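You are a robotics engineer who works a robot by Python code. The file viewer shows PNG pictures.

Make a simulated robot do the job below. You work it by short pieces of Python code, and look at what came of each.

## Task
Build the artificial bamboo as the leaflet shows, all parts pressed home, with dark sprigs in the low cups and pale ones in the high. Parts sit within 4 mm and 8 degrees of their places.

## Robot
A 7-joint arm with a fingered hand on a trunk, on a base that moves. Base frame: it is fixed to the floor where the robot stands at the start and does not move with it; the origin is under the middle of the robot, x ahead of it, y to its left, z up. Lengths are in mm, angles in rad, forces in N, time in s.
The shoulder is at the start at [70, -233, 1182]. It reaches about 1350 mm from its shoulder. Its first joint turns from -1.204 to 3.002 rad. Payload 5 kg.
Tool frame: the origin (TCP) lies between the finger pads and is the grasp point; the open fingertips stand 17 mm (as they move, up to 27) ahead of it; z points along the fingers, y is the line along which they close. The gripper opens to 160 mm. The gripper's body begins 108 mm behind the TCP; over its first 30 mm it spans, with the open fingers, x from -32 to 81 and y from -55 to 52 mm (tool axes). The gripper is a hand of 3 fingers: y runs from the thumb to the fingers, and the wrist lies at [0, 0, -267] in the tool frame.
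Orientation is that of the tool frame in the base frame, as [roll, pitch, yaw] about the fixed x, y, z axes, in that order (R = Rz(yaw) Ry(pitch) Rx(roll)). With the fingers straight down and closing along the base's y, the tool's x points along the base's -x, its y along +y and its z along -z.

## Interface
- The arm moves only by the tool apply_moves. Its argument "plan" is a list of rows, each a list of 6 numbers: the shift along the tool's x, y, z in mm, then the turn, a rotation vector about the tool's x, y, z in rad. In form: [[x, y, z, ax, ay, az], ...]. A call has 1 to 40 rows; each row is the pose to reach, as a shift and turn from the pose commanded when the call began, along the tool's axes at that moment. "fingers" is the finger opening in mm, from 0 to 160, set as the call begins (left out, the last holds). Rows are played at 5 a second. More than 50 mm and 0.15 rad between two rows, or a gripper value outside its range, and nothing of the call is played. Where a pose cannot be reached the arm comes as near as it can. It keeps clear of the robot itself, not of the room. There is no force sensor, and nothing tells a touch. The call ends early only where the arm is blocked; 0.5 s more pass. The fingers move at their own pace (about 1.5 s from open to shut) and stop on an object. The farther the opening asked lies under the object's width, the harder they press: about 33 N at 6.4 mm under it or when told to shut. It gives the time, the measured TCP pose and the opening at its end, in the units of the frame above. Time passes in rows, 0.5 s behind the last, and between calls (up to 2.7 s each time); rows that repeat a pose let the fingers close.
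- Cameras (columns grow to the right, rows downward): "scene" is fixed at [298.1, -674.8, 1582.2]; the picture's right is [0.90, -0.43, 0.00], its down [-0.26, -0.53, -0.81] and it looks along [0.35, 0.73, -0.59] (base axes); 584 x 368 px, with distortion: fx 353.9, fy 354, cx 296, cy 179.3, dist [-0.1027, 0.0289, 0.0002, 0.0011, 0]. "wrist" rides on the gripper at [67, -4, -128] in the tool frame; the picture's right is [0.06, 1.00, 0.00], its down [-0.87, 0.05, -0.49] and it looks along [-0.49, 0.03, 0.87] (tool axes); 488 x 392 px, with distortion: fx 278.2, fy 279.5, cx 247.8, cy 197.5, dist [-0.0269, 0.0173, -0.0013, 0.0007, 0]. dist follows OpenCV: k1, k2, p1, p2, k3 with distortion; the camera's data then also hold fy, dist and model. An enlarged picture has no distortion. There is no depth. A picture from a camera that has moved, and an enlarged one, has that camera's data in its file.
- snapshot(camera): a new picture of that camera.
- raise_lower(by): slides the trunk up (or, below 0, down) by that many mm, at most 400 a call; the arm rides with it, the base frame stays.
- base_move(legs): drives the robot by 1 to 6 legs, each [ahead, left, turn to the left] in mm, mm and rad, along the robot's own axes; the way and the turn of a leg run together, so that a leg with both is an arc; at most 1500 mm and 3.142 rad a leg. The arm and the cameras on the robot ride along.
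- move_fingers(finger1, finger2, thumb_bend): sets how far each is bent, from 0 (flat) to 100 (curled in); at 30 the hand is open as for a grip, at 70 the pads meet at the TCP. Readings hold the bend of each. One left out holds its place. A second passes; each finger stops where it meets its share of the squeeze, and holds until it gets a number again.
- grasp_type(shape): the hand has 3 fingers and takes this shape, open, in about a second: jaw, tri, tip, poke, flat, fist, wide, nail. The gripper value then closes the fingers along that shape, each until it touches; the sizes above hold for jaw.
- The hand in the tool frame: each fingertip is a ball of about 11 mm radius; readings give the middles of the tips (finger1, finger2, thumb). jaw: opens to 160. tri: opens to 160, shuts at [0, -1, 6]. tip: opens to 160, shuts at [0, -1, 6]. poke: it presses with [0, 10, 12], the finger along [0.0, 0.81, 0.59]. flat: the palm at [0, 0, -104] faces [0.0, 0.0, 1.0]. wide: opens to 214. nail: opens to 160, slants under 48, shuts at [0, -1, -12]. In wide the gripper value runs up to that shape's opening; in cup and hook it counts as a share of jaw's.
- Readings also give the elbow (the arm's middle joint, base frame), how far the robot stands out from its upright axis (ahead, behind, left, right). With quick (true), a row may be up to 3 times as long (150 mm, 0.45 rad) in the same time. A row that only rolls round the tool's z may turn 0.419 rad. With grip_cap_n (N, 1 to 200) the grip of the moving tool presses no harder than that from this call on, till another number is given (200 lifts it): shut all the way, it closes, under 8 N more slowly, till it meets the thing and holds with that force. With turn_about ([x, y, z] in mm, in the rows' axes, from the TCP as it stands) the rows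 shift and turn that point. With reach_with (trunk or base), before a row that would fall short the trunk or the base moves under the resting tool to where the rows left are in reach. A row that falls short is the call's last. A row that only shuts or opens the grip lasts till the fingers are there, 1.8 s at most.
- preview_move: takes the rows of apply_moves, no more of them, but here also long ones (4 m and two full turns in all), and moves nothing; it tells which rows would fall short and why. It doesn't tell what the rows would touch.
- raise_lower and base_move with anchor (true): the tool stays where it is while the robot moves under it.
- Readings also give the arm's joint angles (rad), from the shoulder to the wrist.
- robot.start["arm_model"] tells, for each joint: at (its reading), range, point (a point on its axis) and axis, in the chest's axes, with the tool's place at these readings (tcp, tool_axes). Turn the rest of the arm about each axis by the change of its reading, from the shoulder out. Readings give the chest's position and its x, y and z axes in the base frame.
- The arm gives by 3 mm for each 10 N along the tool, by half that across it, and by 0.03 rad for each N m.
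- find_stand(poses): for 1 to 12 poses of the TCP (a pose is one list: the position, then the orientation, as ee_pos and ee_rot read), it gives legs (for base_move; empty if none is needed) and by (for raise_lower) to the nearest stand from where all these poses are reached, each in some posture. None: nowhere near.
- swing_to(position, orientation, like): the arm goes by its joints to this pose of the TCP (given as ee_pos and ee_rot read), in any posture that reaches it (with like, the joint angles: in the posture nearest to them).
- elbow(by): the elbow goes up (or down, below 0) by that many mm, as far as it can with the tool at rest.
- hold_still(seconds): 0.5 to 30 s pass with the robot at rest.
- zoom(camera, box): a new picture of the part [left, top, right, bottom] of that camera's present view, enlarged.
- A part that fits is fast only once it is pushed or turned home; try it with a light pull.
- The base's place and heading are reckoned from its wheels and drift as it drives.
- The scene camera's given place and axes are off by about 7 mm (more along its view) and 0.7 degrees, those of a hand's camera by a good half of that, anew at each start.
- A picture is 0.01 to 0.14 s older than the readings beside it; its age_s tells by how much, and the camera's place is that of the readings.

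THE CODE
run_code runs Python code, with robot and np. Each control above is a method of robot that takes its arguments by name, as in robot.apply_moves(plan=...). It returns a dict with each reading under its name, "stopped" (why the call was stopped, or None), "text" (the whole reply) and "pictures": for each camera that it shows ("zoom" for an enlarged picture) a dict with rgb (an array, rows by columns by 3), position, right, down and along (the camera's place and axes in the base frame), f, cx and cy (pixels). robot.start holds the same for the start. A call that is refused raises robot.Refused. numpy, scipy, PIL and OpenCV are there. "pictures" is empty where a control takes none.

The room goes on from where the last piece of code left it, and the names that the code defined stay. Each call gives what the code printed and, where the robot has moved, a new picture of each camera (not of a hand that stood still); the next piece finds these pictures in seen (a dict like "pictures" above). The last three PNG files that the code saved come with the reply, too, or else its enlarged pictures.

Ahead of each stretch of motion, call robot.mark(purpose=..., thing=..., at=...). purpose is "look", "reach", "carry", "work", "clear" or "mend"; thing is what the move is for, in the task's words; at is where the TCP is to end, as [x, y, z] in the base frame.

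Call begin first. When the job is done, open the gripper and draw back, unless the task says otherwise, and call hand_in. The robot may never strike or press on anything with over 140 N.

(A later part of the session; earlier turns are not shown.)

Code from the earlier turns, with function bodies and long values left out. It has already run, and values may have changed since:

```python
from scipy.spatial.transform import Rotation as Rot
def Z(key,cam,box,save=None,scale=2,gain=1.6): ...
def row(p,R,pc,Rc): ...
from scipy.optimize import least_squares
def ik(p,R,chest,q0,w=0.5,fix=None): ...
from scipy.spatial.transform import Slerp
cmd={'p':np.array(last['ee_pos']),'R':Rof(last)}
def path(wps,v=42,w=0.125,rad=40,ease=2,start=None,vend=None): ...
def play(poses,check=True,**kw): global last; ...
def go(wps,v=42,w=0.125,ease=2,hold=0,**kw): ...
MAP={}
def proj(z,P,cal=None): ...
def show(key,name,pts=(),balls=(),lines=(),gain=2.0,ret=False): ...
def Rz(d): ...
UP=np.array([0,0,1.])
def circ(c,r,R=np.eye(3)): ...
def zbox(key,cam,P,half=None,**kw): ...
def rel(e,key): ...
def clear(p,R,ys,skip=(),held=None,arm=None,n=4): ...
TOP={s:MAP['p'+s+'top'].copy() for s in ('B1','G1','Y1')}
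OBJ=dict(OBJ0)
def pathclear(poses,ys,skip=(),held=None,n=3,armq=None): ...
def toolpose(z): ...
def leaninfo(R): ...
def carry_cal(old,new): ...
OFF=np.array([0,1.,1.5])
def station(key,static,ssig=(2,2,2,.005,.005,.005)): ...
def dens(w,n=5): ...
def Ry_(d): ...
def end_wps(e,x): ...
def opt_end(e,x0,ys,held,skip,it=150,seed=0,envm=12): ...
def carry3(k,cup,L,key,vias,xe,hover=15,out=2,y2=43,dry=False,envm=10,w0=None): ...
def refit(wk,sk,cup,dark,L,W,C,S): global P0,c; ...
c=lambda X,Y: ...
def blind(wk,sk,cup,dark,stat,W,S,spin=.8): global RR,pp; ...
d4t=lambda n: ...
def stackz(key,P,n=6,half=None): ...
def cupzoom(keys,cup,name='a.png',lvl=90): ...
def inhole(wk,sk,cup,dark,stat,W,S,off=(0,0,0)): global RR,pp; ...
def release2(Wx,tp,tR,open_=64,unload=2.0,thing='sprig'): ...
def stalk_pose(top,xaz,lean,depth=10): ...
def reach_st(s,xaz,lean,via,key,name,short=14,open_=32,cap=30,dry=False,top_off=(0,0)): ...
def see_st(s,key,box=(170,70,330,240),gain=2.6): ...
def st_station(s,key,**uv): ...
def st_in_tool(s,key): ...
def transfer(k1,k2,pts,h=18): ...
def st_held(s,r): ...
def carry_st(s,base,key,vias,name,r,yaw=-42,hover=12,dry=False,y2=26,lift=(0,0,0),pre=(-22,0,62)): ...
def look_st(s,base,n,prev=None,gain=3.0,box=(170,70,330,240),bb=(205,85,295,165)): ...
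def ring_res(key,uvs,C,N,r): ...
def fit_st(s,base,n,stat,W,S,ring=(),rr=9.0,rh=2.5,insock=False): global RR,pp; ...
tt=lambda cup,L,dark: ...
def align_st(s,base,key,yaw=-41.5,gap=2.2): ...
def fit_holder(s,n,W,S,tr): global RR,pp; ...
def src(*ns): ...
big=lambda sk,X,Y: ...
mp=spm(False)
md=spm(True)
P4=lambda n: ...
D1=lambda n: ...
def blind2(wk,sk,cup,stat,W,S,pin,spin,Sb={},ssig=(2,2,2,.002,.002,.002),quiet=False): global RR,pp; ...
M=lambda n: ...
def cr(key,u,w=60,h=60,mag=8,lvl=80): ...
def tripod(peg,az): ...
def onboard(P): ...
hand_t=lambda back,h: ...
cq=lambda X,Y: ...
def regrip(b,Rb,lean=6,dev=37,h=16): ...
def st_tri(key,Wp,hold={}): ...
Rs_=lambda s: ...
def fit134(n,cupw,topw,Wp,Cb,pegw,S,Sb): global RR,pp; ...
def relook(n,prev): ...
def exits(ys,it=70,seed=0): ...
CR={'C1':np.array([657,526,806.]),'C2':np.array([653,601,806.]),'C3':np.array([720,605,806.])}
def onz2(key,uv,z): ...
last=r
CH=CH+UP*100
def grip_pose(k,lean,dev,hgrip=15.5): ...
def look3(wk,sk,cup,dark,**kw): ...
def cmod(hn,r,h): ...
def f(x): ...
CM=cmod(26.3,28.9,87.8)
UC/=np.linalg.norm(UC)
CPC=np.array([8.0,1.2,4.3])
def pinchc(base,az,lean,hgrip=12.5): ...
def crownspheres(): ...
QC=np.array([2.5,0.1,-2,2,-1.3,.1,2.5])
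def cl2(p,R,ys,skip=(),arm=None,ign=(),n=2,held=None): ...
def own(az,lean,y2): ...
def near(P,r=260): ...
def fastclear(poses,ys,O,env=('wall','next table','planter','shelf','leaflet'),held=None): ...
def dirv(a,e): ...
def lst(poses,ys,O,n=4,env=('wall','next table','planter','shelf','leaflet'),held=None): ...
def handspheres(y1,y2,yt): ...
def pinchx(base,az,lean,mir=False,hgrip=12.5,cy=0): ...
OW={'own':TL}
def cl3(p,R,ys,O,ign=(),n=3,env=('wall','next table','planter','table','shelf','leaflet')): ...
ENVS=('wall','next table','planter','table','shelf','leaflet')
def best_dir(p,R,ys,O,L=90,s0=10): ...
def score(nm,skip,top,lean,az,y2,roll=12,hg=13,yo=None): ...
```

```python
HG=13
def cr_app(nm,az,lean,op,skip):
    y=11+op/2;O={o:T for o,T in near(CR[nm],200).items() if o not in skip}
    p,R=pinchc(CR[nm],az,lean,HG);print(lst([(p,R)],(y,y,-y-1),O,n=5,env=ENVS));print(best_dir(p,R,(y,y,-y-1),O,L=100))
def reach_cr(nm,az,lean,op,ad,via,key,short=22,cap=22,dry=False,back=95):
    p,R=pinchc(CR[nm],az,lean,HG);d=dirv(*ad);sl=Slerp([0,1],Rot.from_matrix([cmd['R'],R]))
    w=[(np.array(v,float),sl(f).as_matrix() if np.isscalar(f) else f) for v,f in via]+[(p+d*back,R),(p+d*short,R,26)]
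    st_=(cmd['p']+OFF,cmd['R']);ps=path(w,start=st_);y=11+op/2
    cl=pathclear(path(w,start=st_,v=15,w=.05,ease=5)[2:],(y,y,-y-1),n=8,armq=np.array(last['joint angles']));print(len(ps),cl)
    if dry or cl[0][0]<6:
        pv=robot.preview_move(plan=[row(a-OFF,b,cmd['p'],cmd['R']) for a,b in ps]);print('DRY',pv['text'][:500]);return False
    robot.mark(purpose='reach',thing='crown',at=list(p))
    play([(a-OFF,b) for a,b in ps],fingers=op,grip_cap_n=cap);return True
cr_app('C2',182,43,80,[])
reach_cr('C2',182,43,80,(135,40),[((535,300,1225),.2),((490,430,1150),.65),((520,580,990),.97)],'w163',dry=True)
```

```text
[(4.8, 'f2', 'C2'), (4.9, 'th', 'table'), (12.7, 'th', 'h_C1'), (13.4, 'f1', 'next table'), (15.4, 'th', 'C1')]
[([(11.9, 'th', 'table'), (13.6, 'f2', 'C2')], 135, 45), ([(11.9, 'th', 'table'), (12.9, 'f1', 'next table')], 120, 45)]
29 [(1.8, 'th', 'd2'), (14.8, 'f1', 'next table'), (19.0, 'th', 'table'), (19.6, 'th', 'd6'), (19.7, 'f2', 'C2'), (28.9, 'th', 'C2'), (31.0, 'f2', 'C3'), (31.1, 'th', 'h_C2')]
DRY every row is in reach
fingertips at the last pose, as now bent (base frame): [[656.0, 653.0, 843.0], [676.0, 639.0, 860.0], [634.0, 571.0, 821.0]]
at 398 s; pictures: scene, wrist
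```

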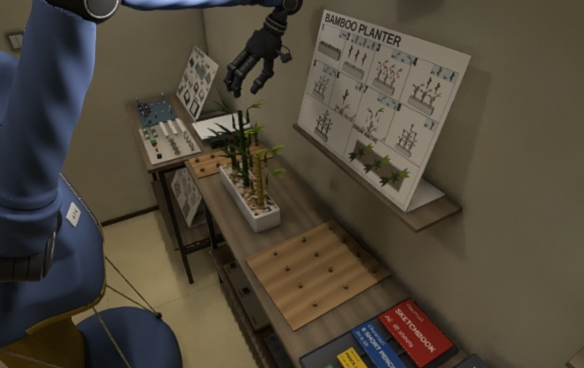

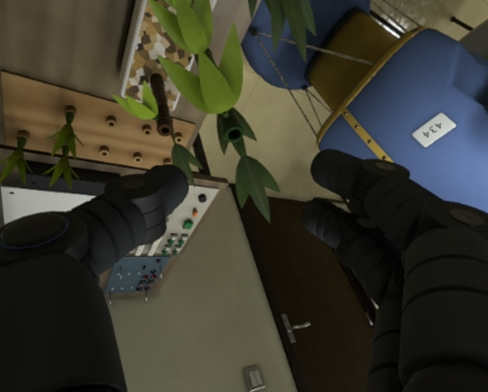

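```python
cr_app('C2',182,41,76,[])
via=[((555,310,1238),.18),((520,455,1185),.62),((535,600,1000),.97)]
reach_cr('C2',182,41,76,(135,42),via,'w163',dry=True)
p,R=pinchc(CR['C2'],182,41,HG);d=dirv(135,42);sl=Slerp([0,1],Rot.from_matrix([cmd['R'],R]))
w=[(np.array(v,float),sl(f).as_matrix()) for v,f in via]+[(p+d*95,R),(p,R,26)]
q=np.array(last['joint angles'])
for i,(a,b) in enumerate(path(w,start=(cmd['p']+OFF,cmd['R']))):
    q,e,pts=ik(a,b,CH,q,w=2)
    if i%3==0: print(a.round(),leaninfo(b),q.round(2),[x for x in clear(a,b,(49,49,-50),(),None,pts,n=80) if x[1] in('arm','palm','cam')][:1])
```

```text
[(4.9, 'f2', 'C2'), (6.1, 'th', 'table'), (13.8, 'f1', 'next table'), (14.3, 'th', 'h_C1'), (16.4, 'th', 'C1')]
[([(13.2, 'th', 'table'), (13.5, 'f1', 'next table')], 120, 45), ([(12.8, 'f2', 'C2'), (13.2, 'th', 'table')], 135, 45)]
29 [(15.3, 'f1', 'next table'), (18.7, 'f2', 'C2'), (20.8, 'th', 'table'), (27.6, 'th', 'C2'), (29.8, 'f2', 'C3'), (30.6, 'th', 'h_C2'), (32.1, 'th', 'C1'), (34.4, 'th', 'h_C1')]
DRY every row is in reach
fingertips at the last pose, as now bent (base frame): [[656.0, 653.0, 843.0], [677.0, 639.0, 859.0], [634.0, 571.0, 822.0]]
[ 583.  263. 1197.] (28, 334) [ 2.65  0.11 -2.52  1.42 -0.82  1.66 -0.66] [(53.2, 'palm', 'wall')]
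[ 561.  300. 1229.] (28, 310) [ 2.57  0.32 -2.12  1.48 -1.06  1.4  -0.28] [(99.9, 'arm', 'leaflet')]
[ 546.  347. 1225.] (30, 285) [ 2.42  0.46 -1.78  1.64 -1.04  1.03  0.31] [(136.2, 'cam', 'p2')]
[ 535.  395. 1207.] (32, 261) [ 2.37  0.48 -1.64  1.8  -1.    0.71  0.81] [(125.0, 'cam', 'd2')]
[ 523.  443. 1189.] (35, 239) [ 2.38  0.41 -1.59  1.91 -1.03  0.44  1.26] [(106.7, 'cam', 'd2')]
[ 525.  500. 1128.] (37, 218) [ 2.39  0.24 -1.62  1.97 -1.1   0.18  1.73] [(90.3, 'palm', 'd2')]
[ 531.  560. 1051.] (39, 198) [ 2.39 -0.01 -1.68  1.92 -1.22  0.04  2.19] [(127.7, 'palm', 'd6')]
[557. 614. 966.] (41, 185) [ 2.33 -0.24 -1.78  1.76 -1.29 -0.01  2.47] [(115.8, 'palm', 'd6')]
[617. 637. 878.] (41, 182) [ 2.21 -0.32 -1.91  1.63 -1.24 -0.09  2.46] [(90.4, 'cam', 'next table')]
[655. 600. 830.] (41, 182) [ 2.15 -0.28 -1.99  1.65 -1.18 -0.17  2.44] [(38.1, 'palm', 'C2')]
at 398 s; pictures: scene, wrist
```

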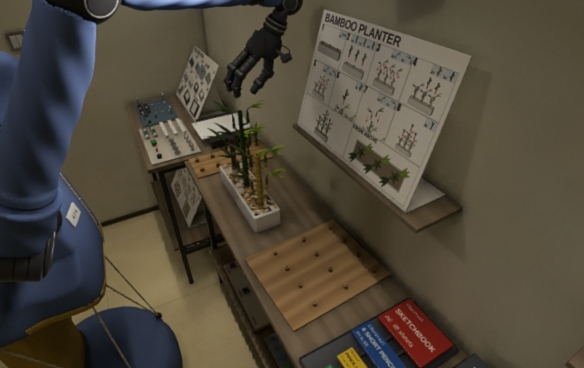

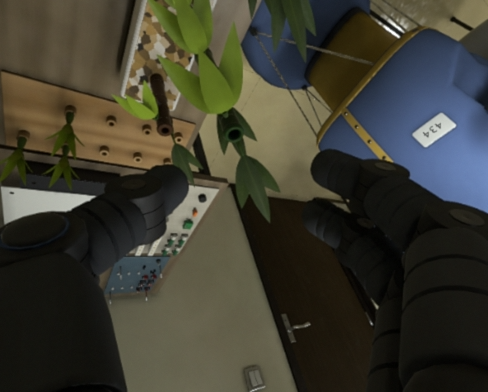

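```python
def see_cr(nm,key,box=(130,60,370,300),gain=3):
    Z(key,'wrist',list(box));M={n:CR[nm]+Rz(-87.5)@v for n,v in CM.items()}
    print({n:proj(key,v).round().tolist() for n,v in M.items()})
    show(key,'a.png',gain=gain,pts=list(M.values()),lines=[circ(CR[k],8.2,np.eye(3)) for k in CR]+[circ(CR[k]-UP*17.5,8.2,np.eye(3)) for k in CR])
reach_cr('C2',182,41,76,(135,42),via,'w163',short=25)
see_cr('C2','w163',box=(110,40,410,340))
zbox('s163','scene',CR['C2']+UP*30,half=40);show('s163','b.png',gain=3)
```

```text
28 [(16.2, 'f1', 'next table'), (19.0, 'f2', 'C2'), (22.8, 'th', 'table'), (27.6, 'th', 'C2'), (30.7, 'f2', 'C3'), (31.2, 'th', 'h_C2'), (34.4, 'th', 'C1'), (36.7, 'f1', 'C2')]
t 404.9 n 28 ee [646.4, 610.1, 844.5] err [1.7 1.1 3.2] [ 0.23 -0.05 -0.14] gap 75.2 tips [[15.2, 47.8, 5.9], [-15.0, 48.2, 6.8], [-0.1, -49.8, 5.1]] q [ 2.18 -0.29 -1.97  1.66 -1.19 -0.14  2.46] stop None
{'h': [386.0, 281.0], 'n': [420.0, 378.0], 0: [385.0, 705.0], 1: [513.0, 662.0], 2: [642.0, 613.0], 3: [617.0, 614.0], 4: [417.0, 685.0], 'peg': [372.0, 240.0]}
at 405 s; pictures: scene, wrist, a.png, b.png
```

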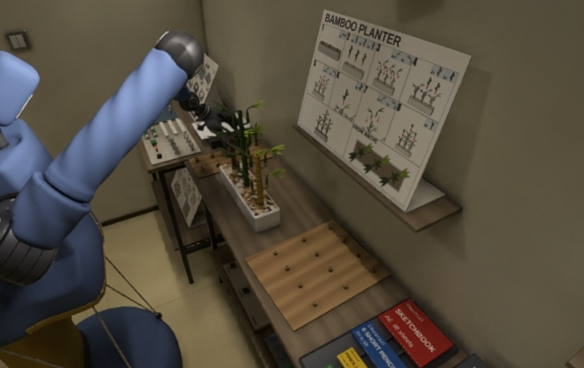

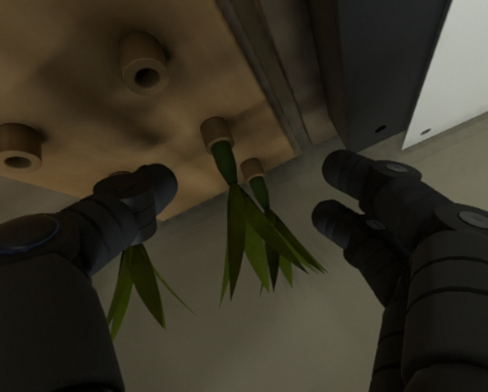

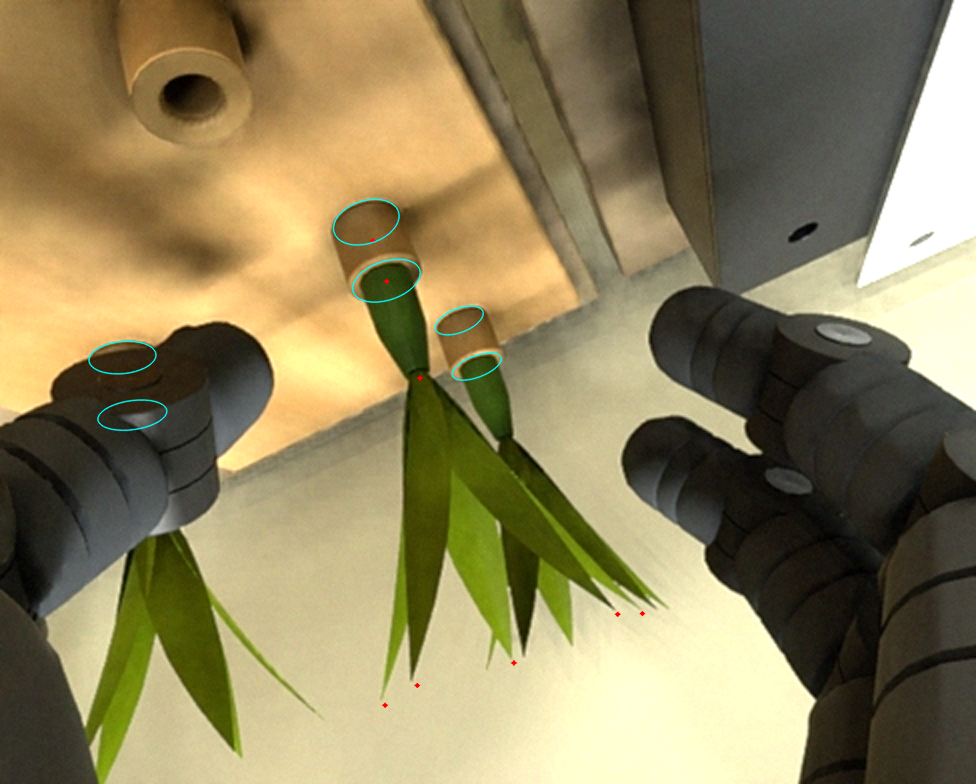

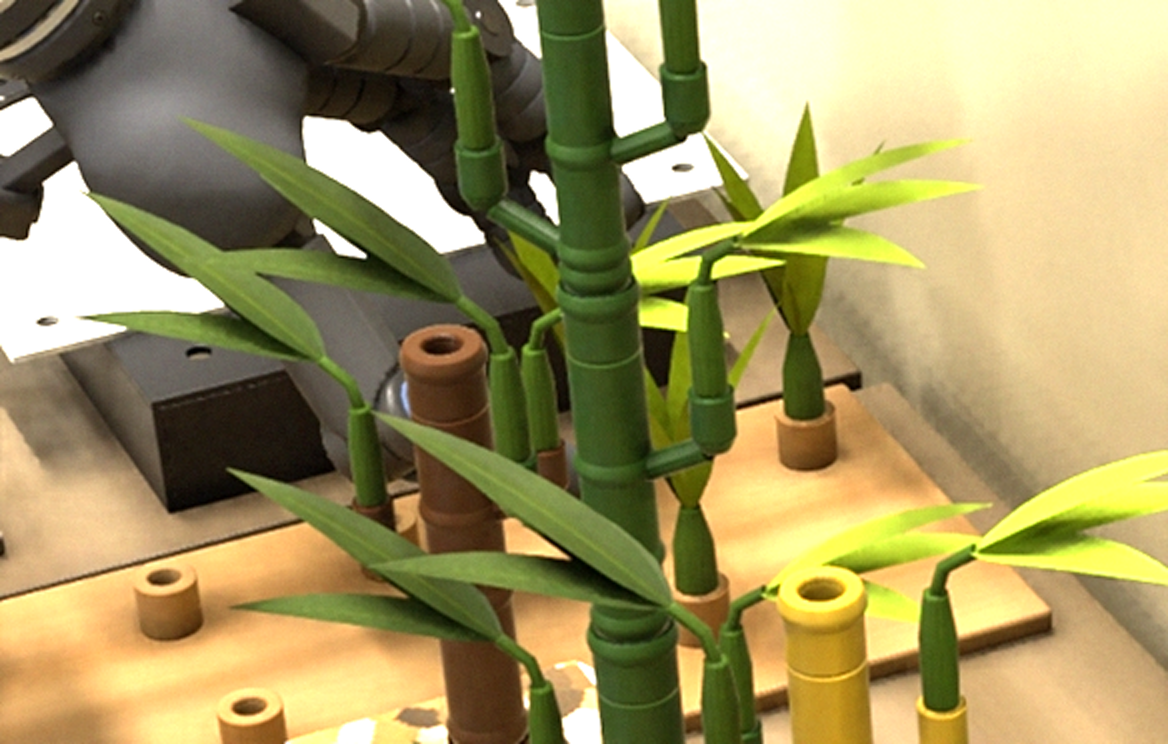

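```python
print({k:v for k,v in MAP.items() if 'top' in str(k) or 'hold' in str(k)})
print({k:{n:proj('w163',CR[k]+Rz(-87.5)@v).round().tolist() for n,v in CM.items() if n!='peg'} for k in ('C1','C3')})
print(onz2('w163',(191,96),805.8),onz2('w140c',(660,270),805.8),onz2('w161k',(834,226),805.8),onz2('w161k',(778,446),805.8))
Z('w163c','wrist',[180,100,300,196]);show('w163c','a.png',gain=3.2,lines=[circ(CR[k],8.2,np.eye(3)) for k in CR])
Z('w163d','wrist',[200,220,340,332]);show('w163d','b.png',gain=3.2)
Z('w163e','wrist',[0,20,200,180]);show('w163e','c.png',gain=3.2)
```

```text
{'B1top': array([589.8 , 598.88, 915.79]), 'G1top': array([593.43, 523.16, 901.56]), 'G2top': array([458.38, 593.04, 891.13]), 'G3top': array([527.57, 520.24, 881.25]), 'Y1top': array([524.07, 595.94, 895.54]), 'Y2top': array([461.74, 517.34, 883.54]), 'pB1top': array([558.6 , 383.03, 979.89]), 'pG1top': array([564.78, 268.98, 965.6 ]), 'pY1top': array([570.8 , 153.97, 960.2 ])}
{'C1': {'h': [133.0, 415.0], 'n': [149.0, 509.0], 0: [91.0, 814.0], 1: [240.0, 763.0], 2: [327.0, 729.0], 3: [234.0, 757.0], 4: [54.0, 821.0]}, 'C3': {'h': [476.0, 366.0], 'n': [505.0, 441.0], 0: [486.0, 677.0], 1: [572.0, 649.0], 2: [668.0, 612.0], 3: [657.0, 613.0], 4: [525.0, 660.0]}}
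[588.66 599.18 805.8 ] [593.85 522.81 805.8 ] [592.82 523.49 805.8 ] [589.21 599.44 805.8 ]
at 405 s; pictures: a.png, b.png, c.png
```

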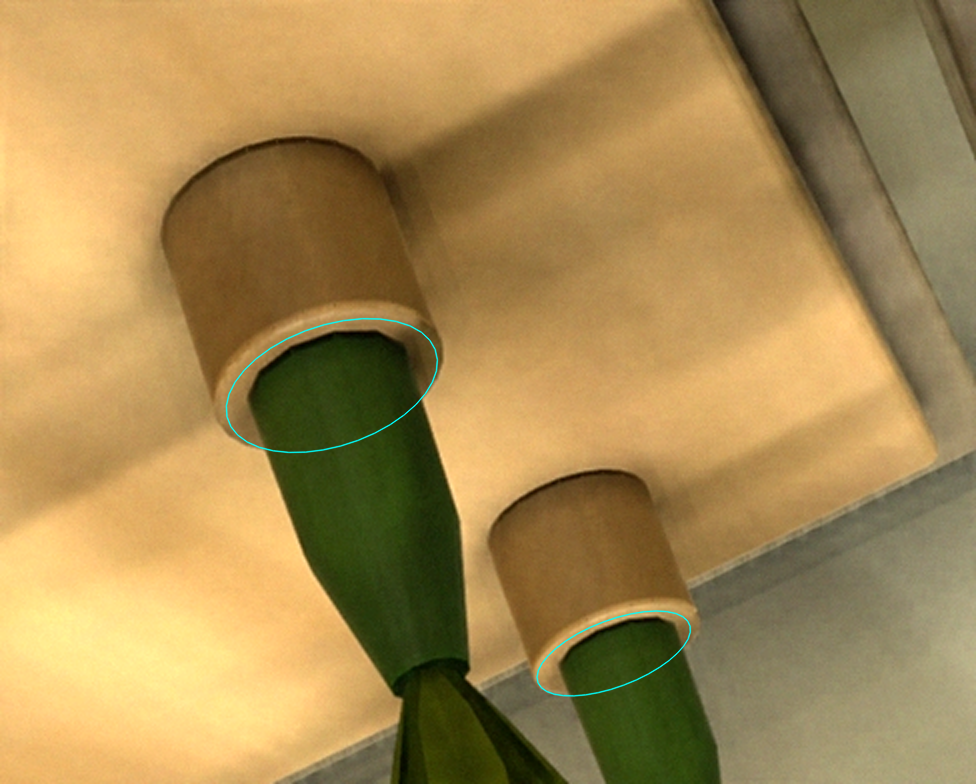

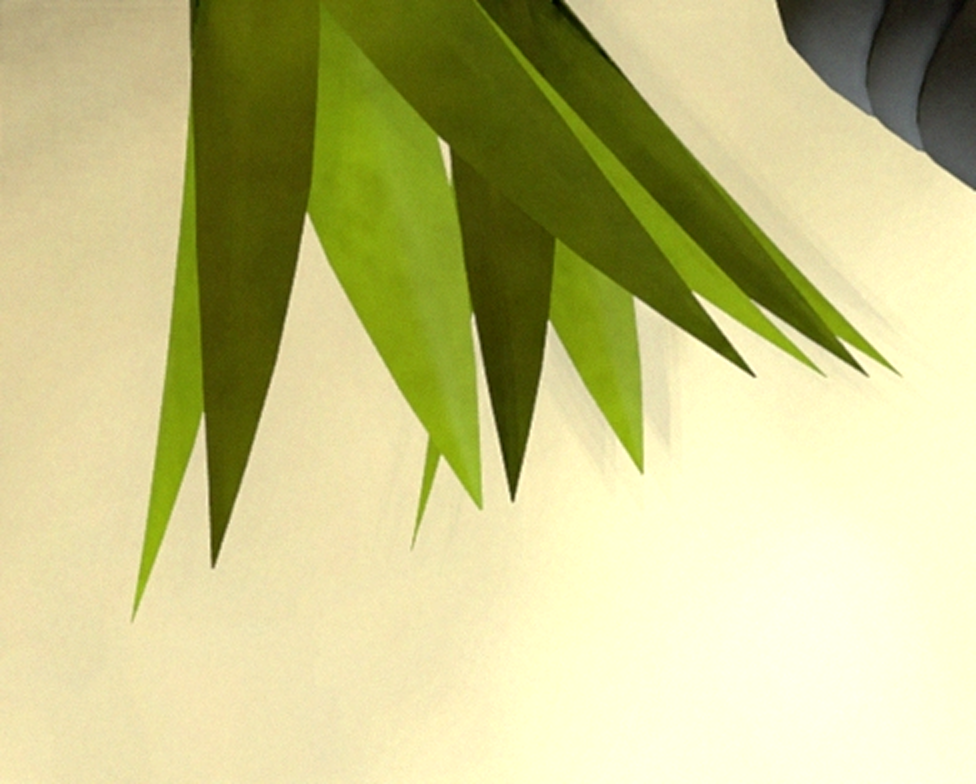

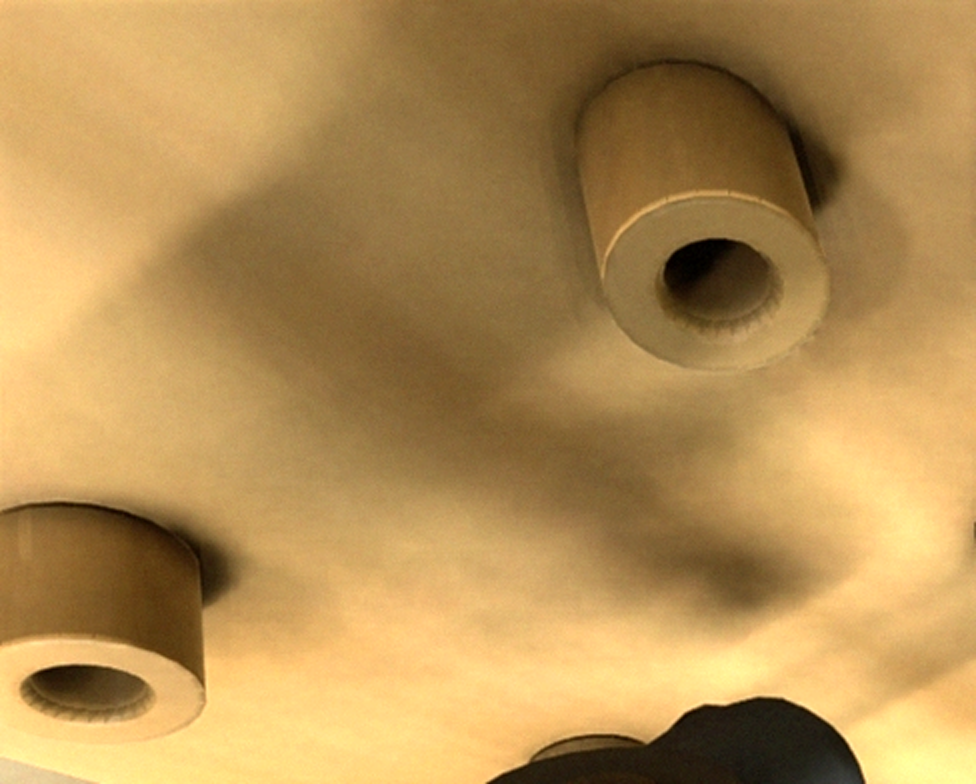

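```python
CR['C2']=np.array([655.5,602.2,805.8]);CR['C3']=np.array([721.2,605.2,805.8]);CR['C1']=np.array([659.3,526.1,805.8])
HB=np.array([589.6,599.1,805.8]);HGr=np.array([593.4,523.1,805.8])
station('w163',[('w163c',CR['C2'],(328,378),2),('w163c',CR['C3'],(614,648),2),('w163e',HB,(715,283),2),('w163e',HGr,(88,692),2)],ssig=(2,2,2,.003,.003,.003))
ob2={'C2':[('w163c','h',(329,380)),('w163c','n',(431,677))]+[('w163d',i,u) for i,u in {0:(132,622),4:(213,569),1:(481,510),3:(756,377),2:(826,376)}.items()],
 'C3':[('w163c','h',(616,652)),('w163','n',(506,438))]+[('w163d',i,u) for i,u in {0:(411,550),4:(513,502),1:(642,474),3:(868,377),2:(903,377)}.items()]}
def f(x):
    m=cmod(*x[:3]);e=[]
    for i,k in enumerate(ob2):
        y=x[3+6*i:9+6*i];p=CR[k]+y[:3];R=Rot.from_rotvec([y[4],y[5],0]).as_matrix()@Rz(y[3])
        for key,n,u in ob2[k]: e+=list((proj(key,p+R@m[n])-u)/2)
        e+=[y[4]/.03,y[5]/.03,*(y[:3]/.4)]
    return np.array(e)
s=least_squares(f,np.r_[26.3,28.9,87.8,0,0,0,-87.5,0,0,0,0,0,-87.5,0,0]);print(s.x[:3],s.x[3:].reshape(2,6).round(3),s.fun.round(1))
CM=cmod(*s.x[:3]);CM['peg']=np.array([0,0,-12.])
p,R=pinchc(CR['C2'],182,41,HG);tp,tR=toolpose('w163');print(p-tp,np.degrees(Rot.from_matrix(R@tR.T).as_rotvec()))
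O=near(CR['C2'],200);print(lst([(tp*(1-a)+p*a,R) for a in np.linspace(0,1,6)],(48.5,48.5,-50),O,n=5,env=ENVS))
```

```text
cam [-0.2   0.75  1.39] [-0.04  0.14 -0.12] [-0.5, -0.1, 0.1, -0.4, 1.0, 0.3, -0.6, 0.2]
[25.99 29.37 87.82] [[ -0.07   0.11   0.32 -87.28   0.     0.  ]
 [  0.32   0.04   0.22 -87.28   0.     0.  ]] [ 0.   0.2 -0.3  0.1 -0.1  0.   0.1 -0.3  0.  -0.4 -0.1  0.   0.2  0.2  0.1  0.1 -0.2  0.3  0.8  0.1 -1.1 -0.5  0.   0.2  0.5 -0.1  0.4  0.3  0.3  0.2 -0.3
 -0.6 -0.2  0.   0.   0.8  0.1  0.5]
[ 10.16 -13.09 -19.47] [-0.24 -0.06 -0.  ]
[(4.9, 'f2', 'C2'), (6.1, 'th', 'table'), (13.8, 'f1', 'next table'), (14.6, 'th', 'h_C1'), (16.8, 'th', 'C1')]
at 405 s; pictures: none, as the robot has not moved
```

```python
pc,Rc=rel((p,R),'w163');go([(pc,Rc,9)],ease=1.5)
def see_cr2(nm,n,prev):
    k='w%d'%n;Z(k+'c','wrist',[190,100,310,196]);Z(k,'wrist',[60,30,420,320]);carry_cal(prev,k)
    M={j:CR[nm]+Rz(-87.3)@v for j,v in CM.items() if j!='peg'}
    print({j:proj(k,v).round().tolist() for j,v in M.items()},'close',{j:proj(k+'c',M[j]).round().tolist() for j in 'hn'},{j:proj(k,P).round().tolist() for j,P in (('HB',HB),('HG',HGr),*CR.items())})
    show(k,'a.png',gain=3,pts=list(M.values())+[HB,HGr]+list(CR.values()));show(k+'c','b.png',gain=3.4,pts=[M['h'],M['n']]+list(CR.values()))
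see_cr2('C2',164,'w163')
```

```text
t 406.4 n 5 ee [656.7, 596.8, 823.9] err [1.8 0.9 2. ] [ 0.01 -0.2  -0.01] gap 75.3 tips [[15.2, 47.8, 5.9], [-15.0, 48.2, 6.8], [-0.2, -49.9, 4.5]] q [ 2.17 -0.28 -2.    1.66 -1.17 -0.17  2.46] stop None
{'h': [505.0, 348.0], 'n': [546.0, 460.0], 0: [509.0, 847.0], 1: [649.0, 787.0], 2: [811.0, 741.0], 3: [812.0, 766.0], 4: [568.0, 853.0]} close {'h': [454.0, 479.0], 'n': [578.0, 818.0]} {'HB': [313.0, 151.0], 'HG': [-101.0, 406.0], 'C1': [213.0, 493.0], 'C2': [505.0, 348.0], 'C3': [589.0, 434.0]}
at 406 s; pictures: scene, wrist, a.png, b.png
```

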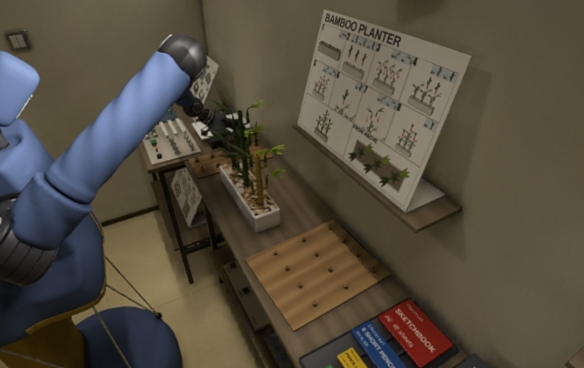

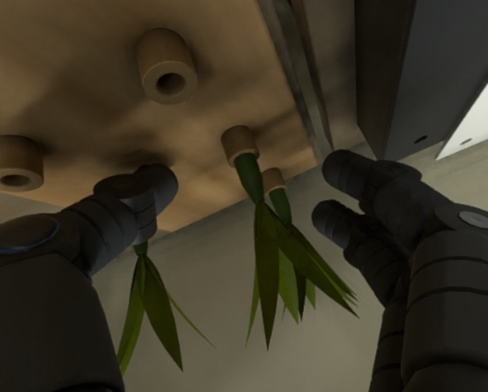

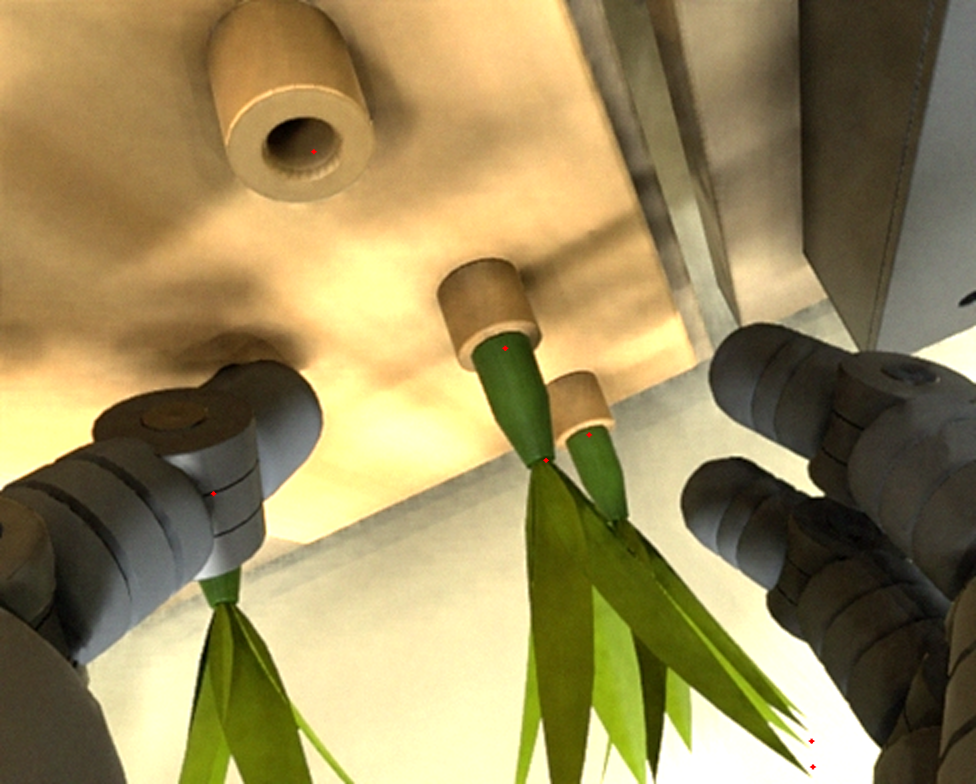

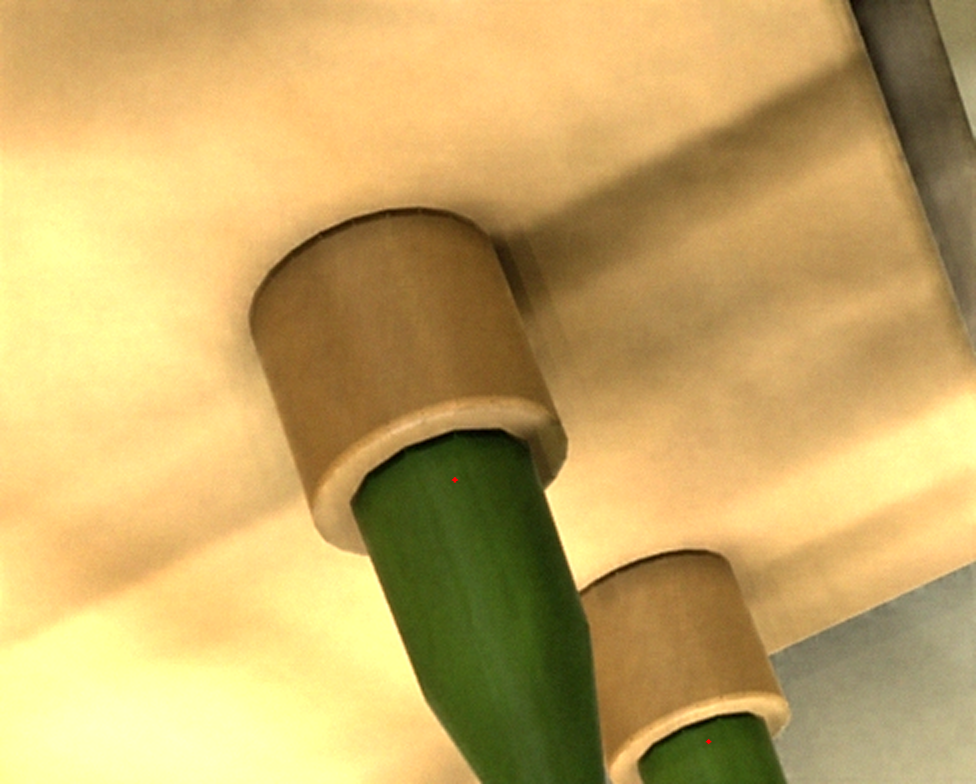

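```python
def cr_in_tool(key,nm):
    tp,tR=toolpose(key);g=tR.T@(CR[nm]+UP*HG-tp);s_=tR.T@UP;d=g-CPC;al=d@s_;d=d-s_*al;w=np.cross(s_,UC);w*=np.sign(w[0])
    print('stem pt',g,'grip height',round(HG-al,1),'along',round(d@UC,1),'across',round(d@w,1),'stem',s_);return d@UC,d@w,al
CR['C2']=CR['C2']+[0,.1,.2]
station('w164',[('w164c',CR['C2']-UP*.2,(440,477),2),('w164c',CR['C3'],(700,740),2),('w164',HB,(299,144),1),('w164',CR['C2']+Rz(-87.3)@CM['n'],(540,460),1.2),('w164',CR['C2']+Rz(-87.3)@CM[3],(808,774),2),('w164',CR['C1']+Rz(-87.3)@CM['n'],(224,603),2)],ssig=(2,2,2,.003,.003,.003))
o=cr_in_tool('w164','C2')
```

```text
cam [1.98 1.6  1.09] [-0.12  0.16 -0.17] [-0.8, -1.3, -0.7, 0.3, 0.5, 0.7, 0.6, 0.5, 1.1, 0.2, -0.3, -0.3]
stem pt [7.02 1.26 3.92] grip height 12.1 along -0.5 across -0.4 stem [-0.56  0.34 -0.76]
at 406 s; pictures: none, as the robot has not moved
```

```python
def pinch_cr(nm,n,prev):
    global last
    r=robot.move_fingers(finger1=79,thumb_bend=70);last=r;print(r['bend'],r['fingertips'],r['t'])
    k='w%d'%n;Z(k+'c','wrist',[190,100,310,196]);Z(k,'wrist',[60,30,460,351]);Z(k+'d','wrist',[200,250,370,386]);carry_cal(prev,k)
    M={j:CR[nm]+Rz(-87.3+12)@v for j,v in CM.items() if j!='peg'}
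    print({j:proj(k+'d',M[j]).round().tolist() for j in range(5)},'n',proj(k,M['n']).round(),'close',proj(k+'c',M['h']).round(),{j:proj(k,P).round().tolist() for j,P in (('HB',HB),('HG',HGr),*CR.items())})
    show(k,'a.png',gain=3,pts=[M['n'],HB,HGr]+list(CR.values()));show(k+'c','b.png',gain=3.6,pts=[M['h']]);show(k+'d','c.png',gain=3.2,pts=[M[j] for j in range(5)])
pinch_cr('C2',165,'w164')
```

```text
[74.0, 51.0, 59.0] [[14.6, 5.2, -2.8], [-15.0, 48.2, 6.8], [-0.5, -36.7, 6.1]] 407.7
{0: [272.0, 554.0], 1: [610.0, 418.0], 2: [933.0, 338.0], 3: [823.0, 440.0], 4: [288.0, 611.0]} n [479. 420.] close [438. 499.] {'HB': [254.0, 134.0], 'HG': [-124.0, 370.0], 'C1': [176.0, 449.0], 'C2': [442.0, 317.0], 'C3': [522.0, 395.0]}
at 408 s; pictures: scene, wrist, a.png, b.png, c.png
```

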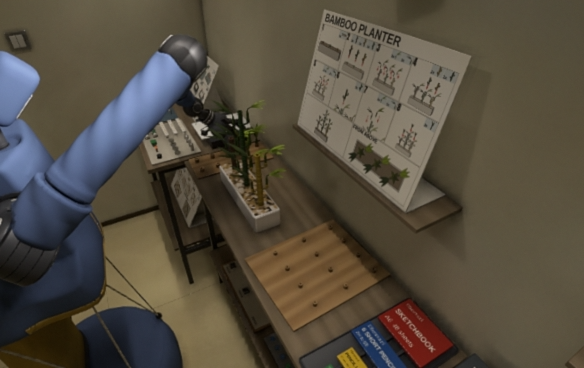

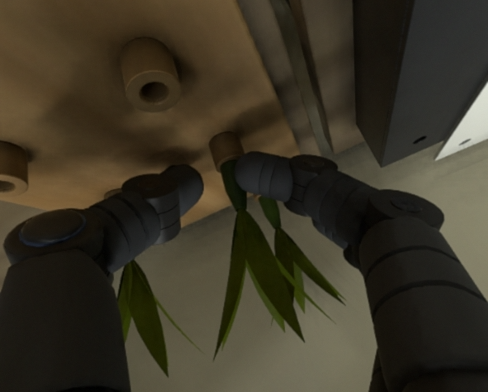

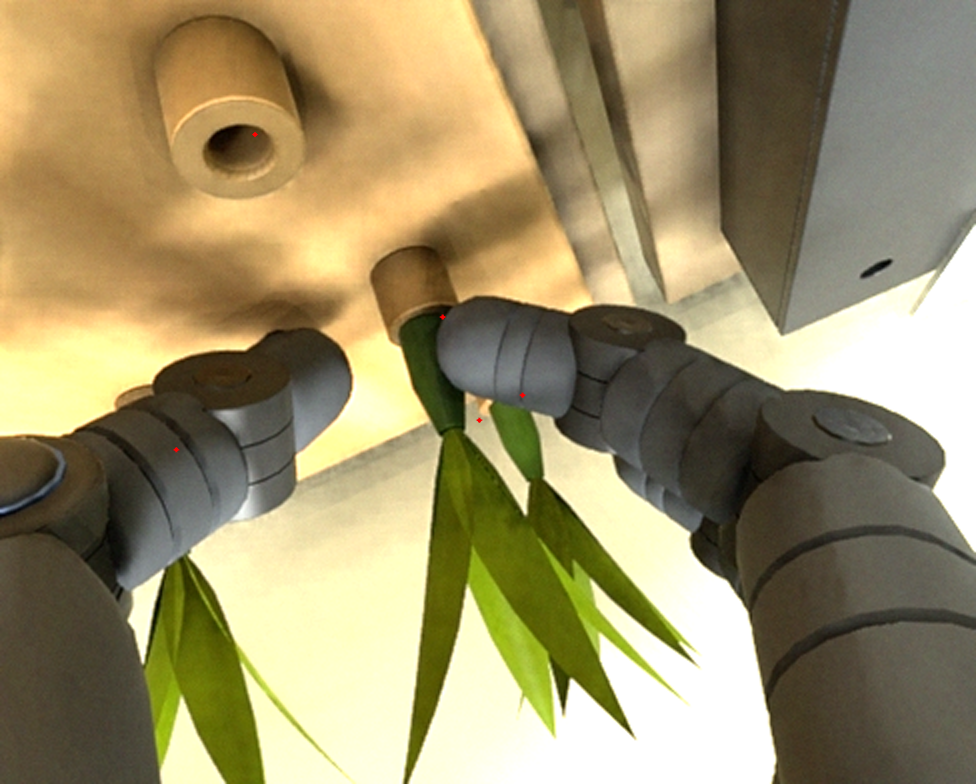

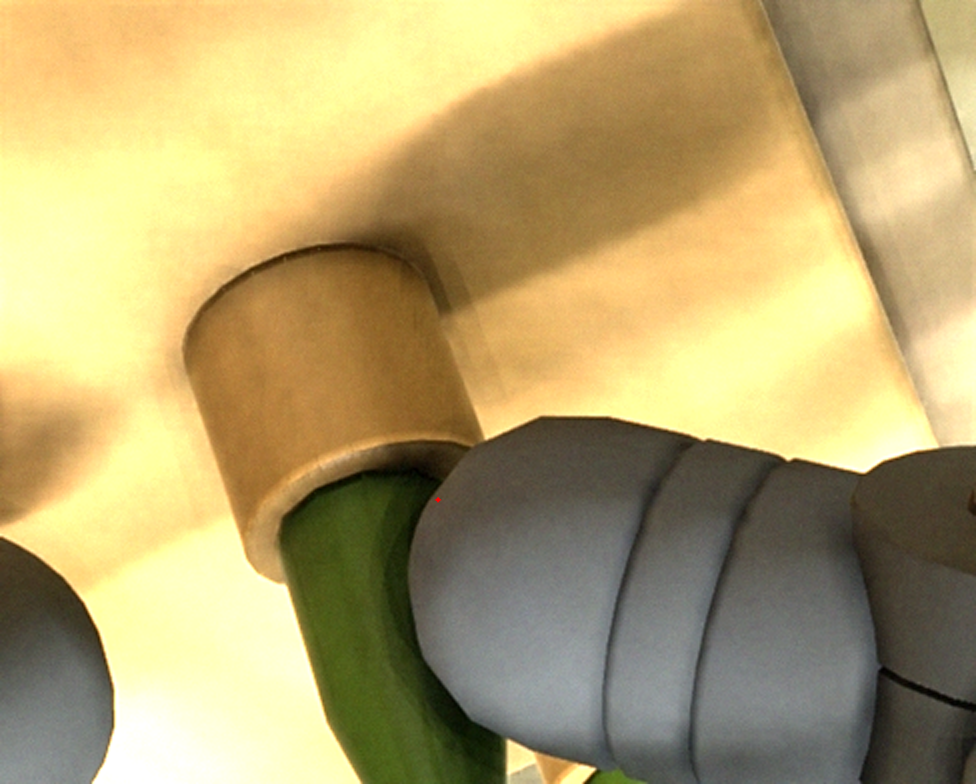

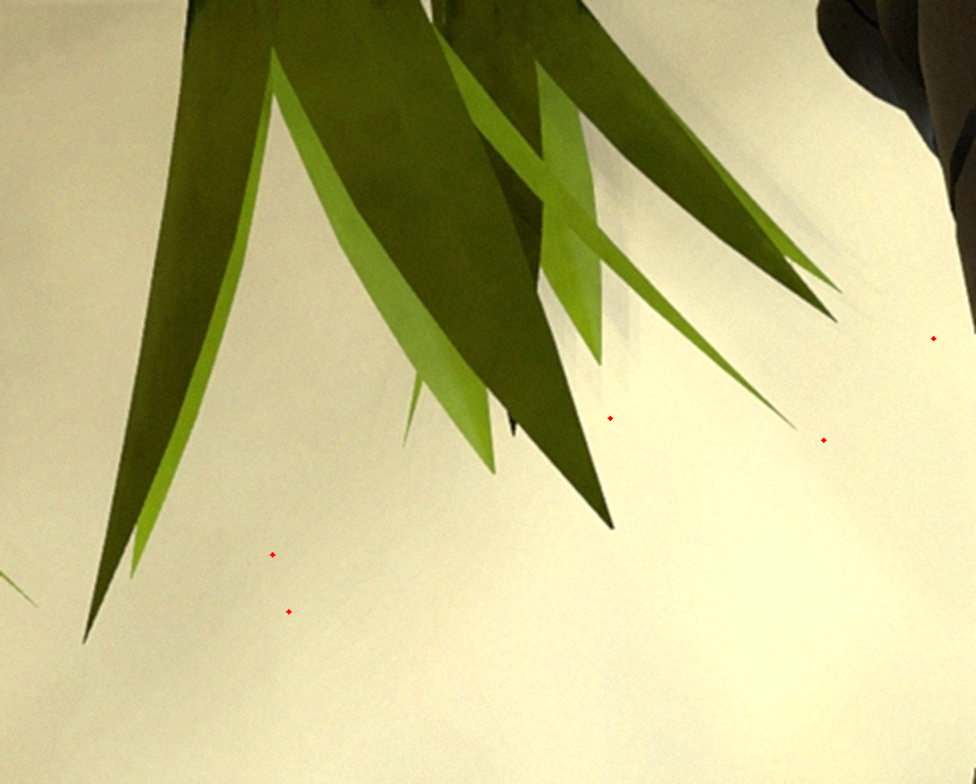

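```python
print(last['text'][:900])
Z('w165t','wrist',[90,110,240,230]);show('w165t','a.png',gain=4)
zbox('s165','scene',CR['C2']+[-20,-30,10],half=24);show('s165','b.png',gain=3.4)
tp,tR=toolpose('w165');print(tp,[tp+tR@np.array(t) for t in last['fingertips']])
print(onz2('w165',(237,147),805.8)-HB)
```

```text
t: 407.7
ee_pos: [655.7, 597.4, 822.5]
ee_rot: [2.716, 0.596, 2.492]
finger_gap: 29.1
shape: fingers
bend: [74.0, 51.0, 59.0]
fingertips: [[14.6, 5.2, -2.8], [-15.0, 48.2, 6.8], [-0.5, -36.7, 6.1]]
joint angles: [2.166, -0.283, -2.0, 1.662, -1.169, -0.166, 2.459]
elbow: [408.9, 222.0, 1314.2]
trunk travel left (down, up): [-422.0, 518.0]
robot x, y, heading: [-104.4, 269.3, -0.004]
stands out: [807.0, 280.0, 402.0, 319.0]
chest position: [-97.8, 270.5, 1031.9]
chest axes: [[1.0, -0.0022, -0.0043], [0.0022, 1.0, -0.0002], [0.0043, 0.0002, 1.0]]
[658.5  599.26 824.93] [array([648.94, 611.  , 820.61]), array([690.6 , 633.65, 844.46]), array([649.32, 567.31, 808.22])]
[ 0.43 -3.16  0.  ]
at 409 s; pictures: a.png, b.png
```

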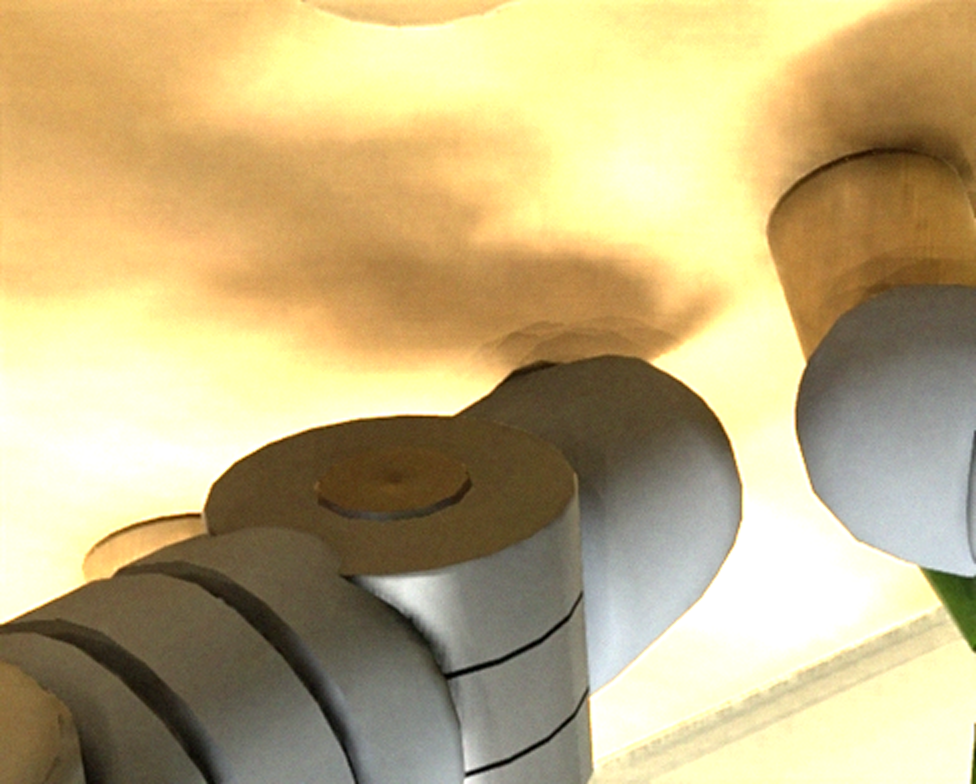

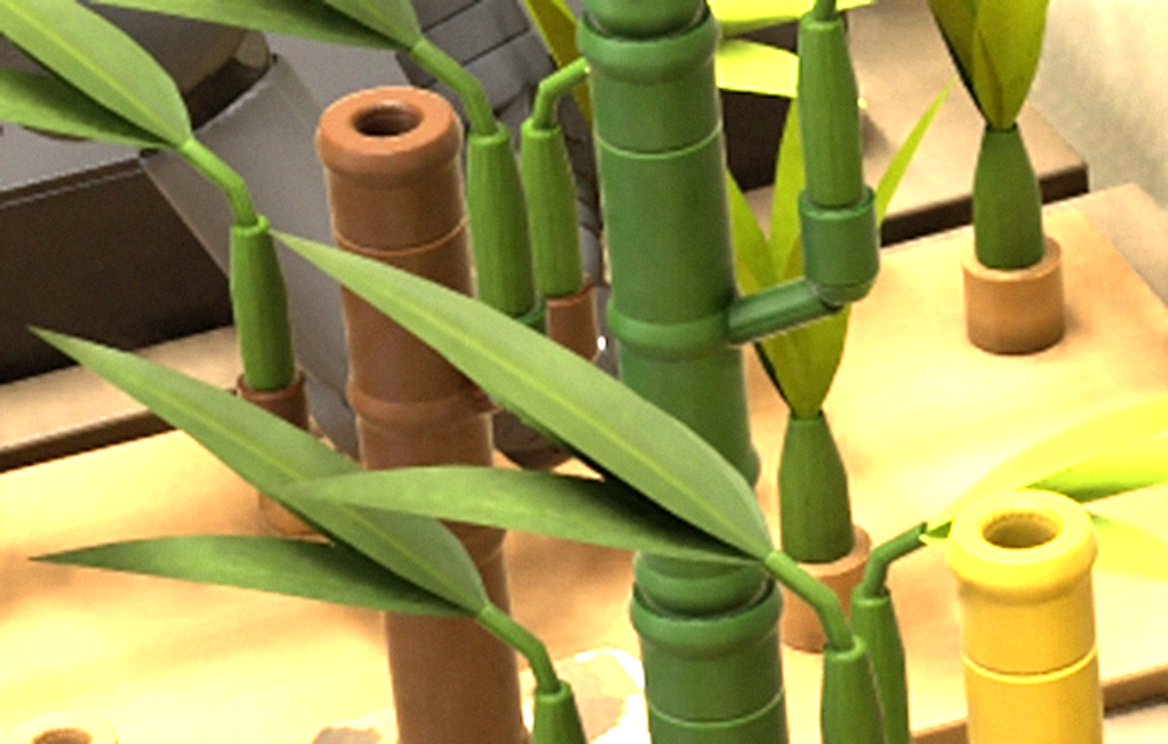

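```python
robot.mark(purpose='mend',thing='crown',at=list(cmd['p']+OFF))
r=robot.move_fingers(finger1=63,thumb_bend=62);last=r;print(r['bend'],r['fingertips'],r['t'])
k='w166';Z(k+'c','wrist',[190,100,310,196]);Z(k,'wrist',[0,30,400,351]);Z(k+'d','wrist',[200,250,370,386]);carry_cal('w164',k)
show(k,'a.png',gain=3);show(k+'c','b.png',gain=3.4);show(k+'d','c.png',gain=3)
```

```text
[63.0, 51.0, 62.0] [[14.8, 23.8, 6.9], [-15.0, 48.2, 6.8], [0.1, -27.2, 5.6]] 409.8
at 410 s; pictures: scene, wrist, a.png, b.png, c.png
```

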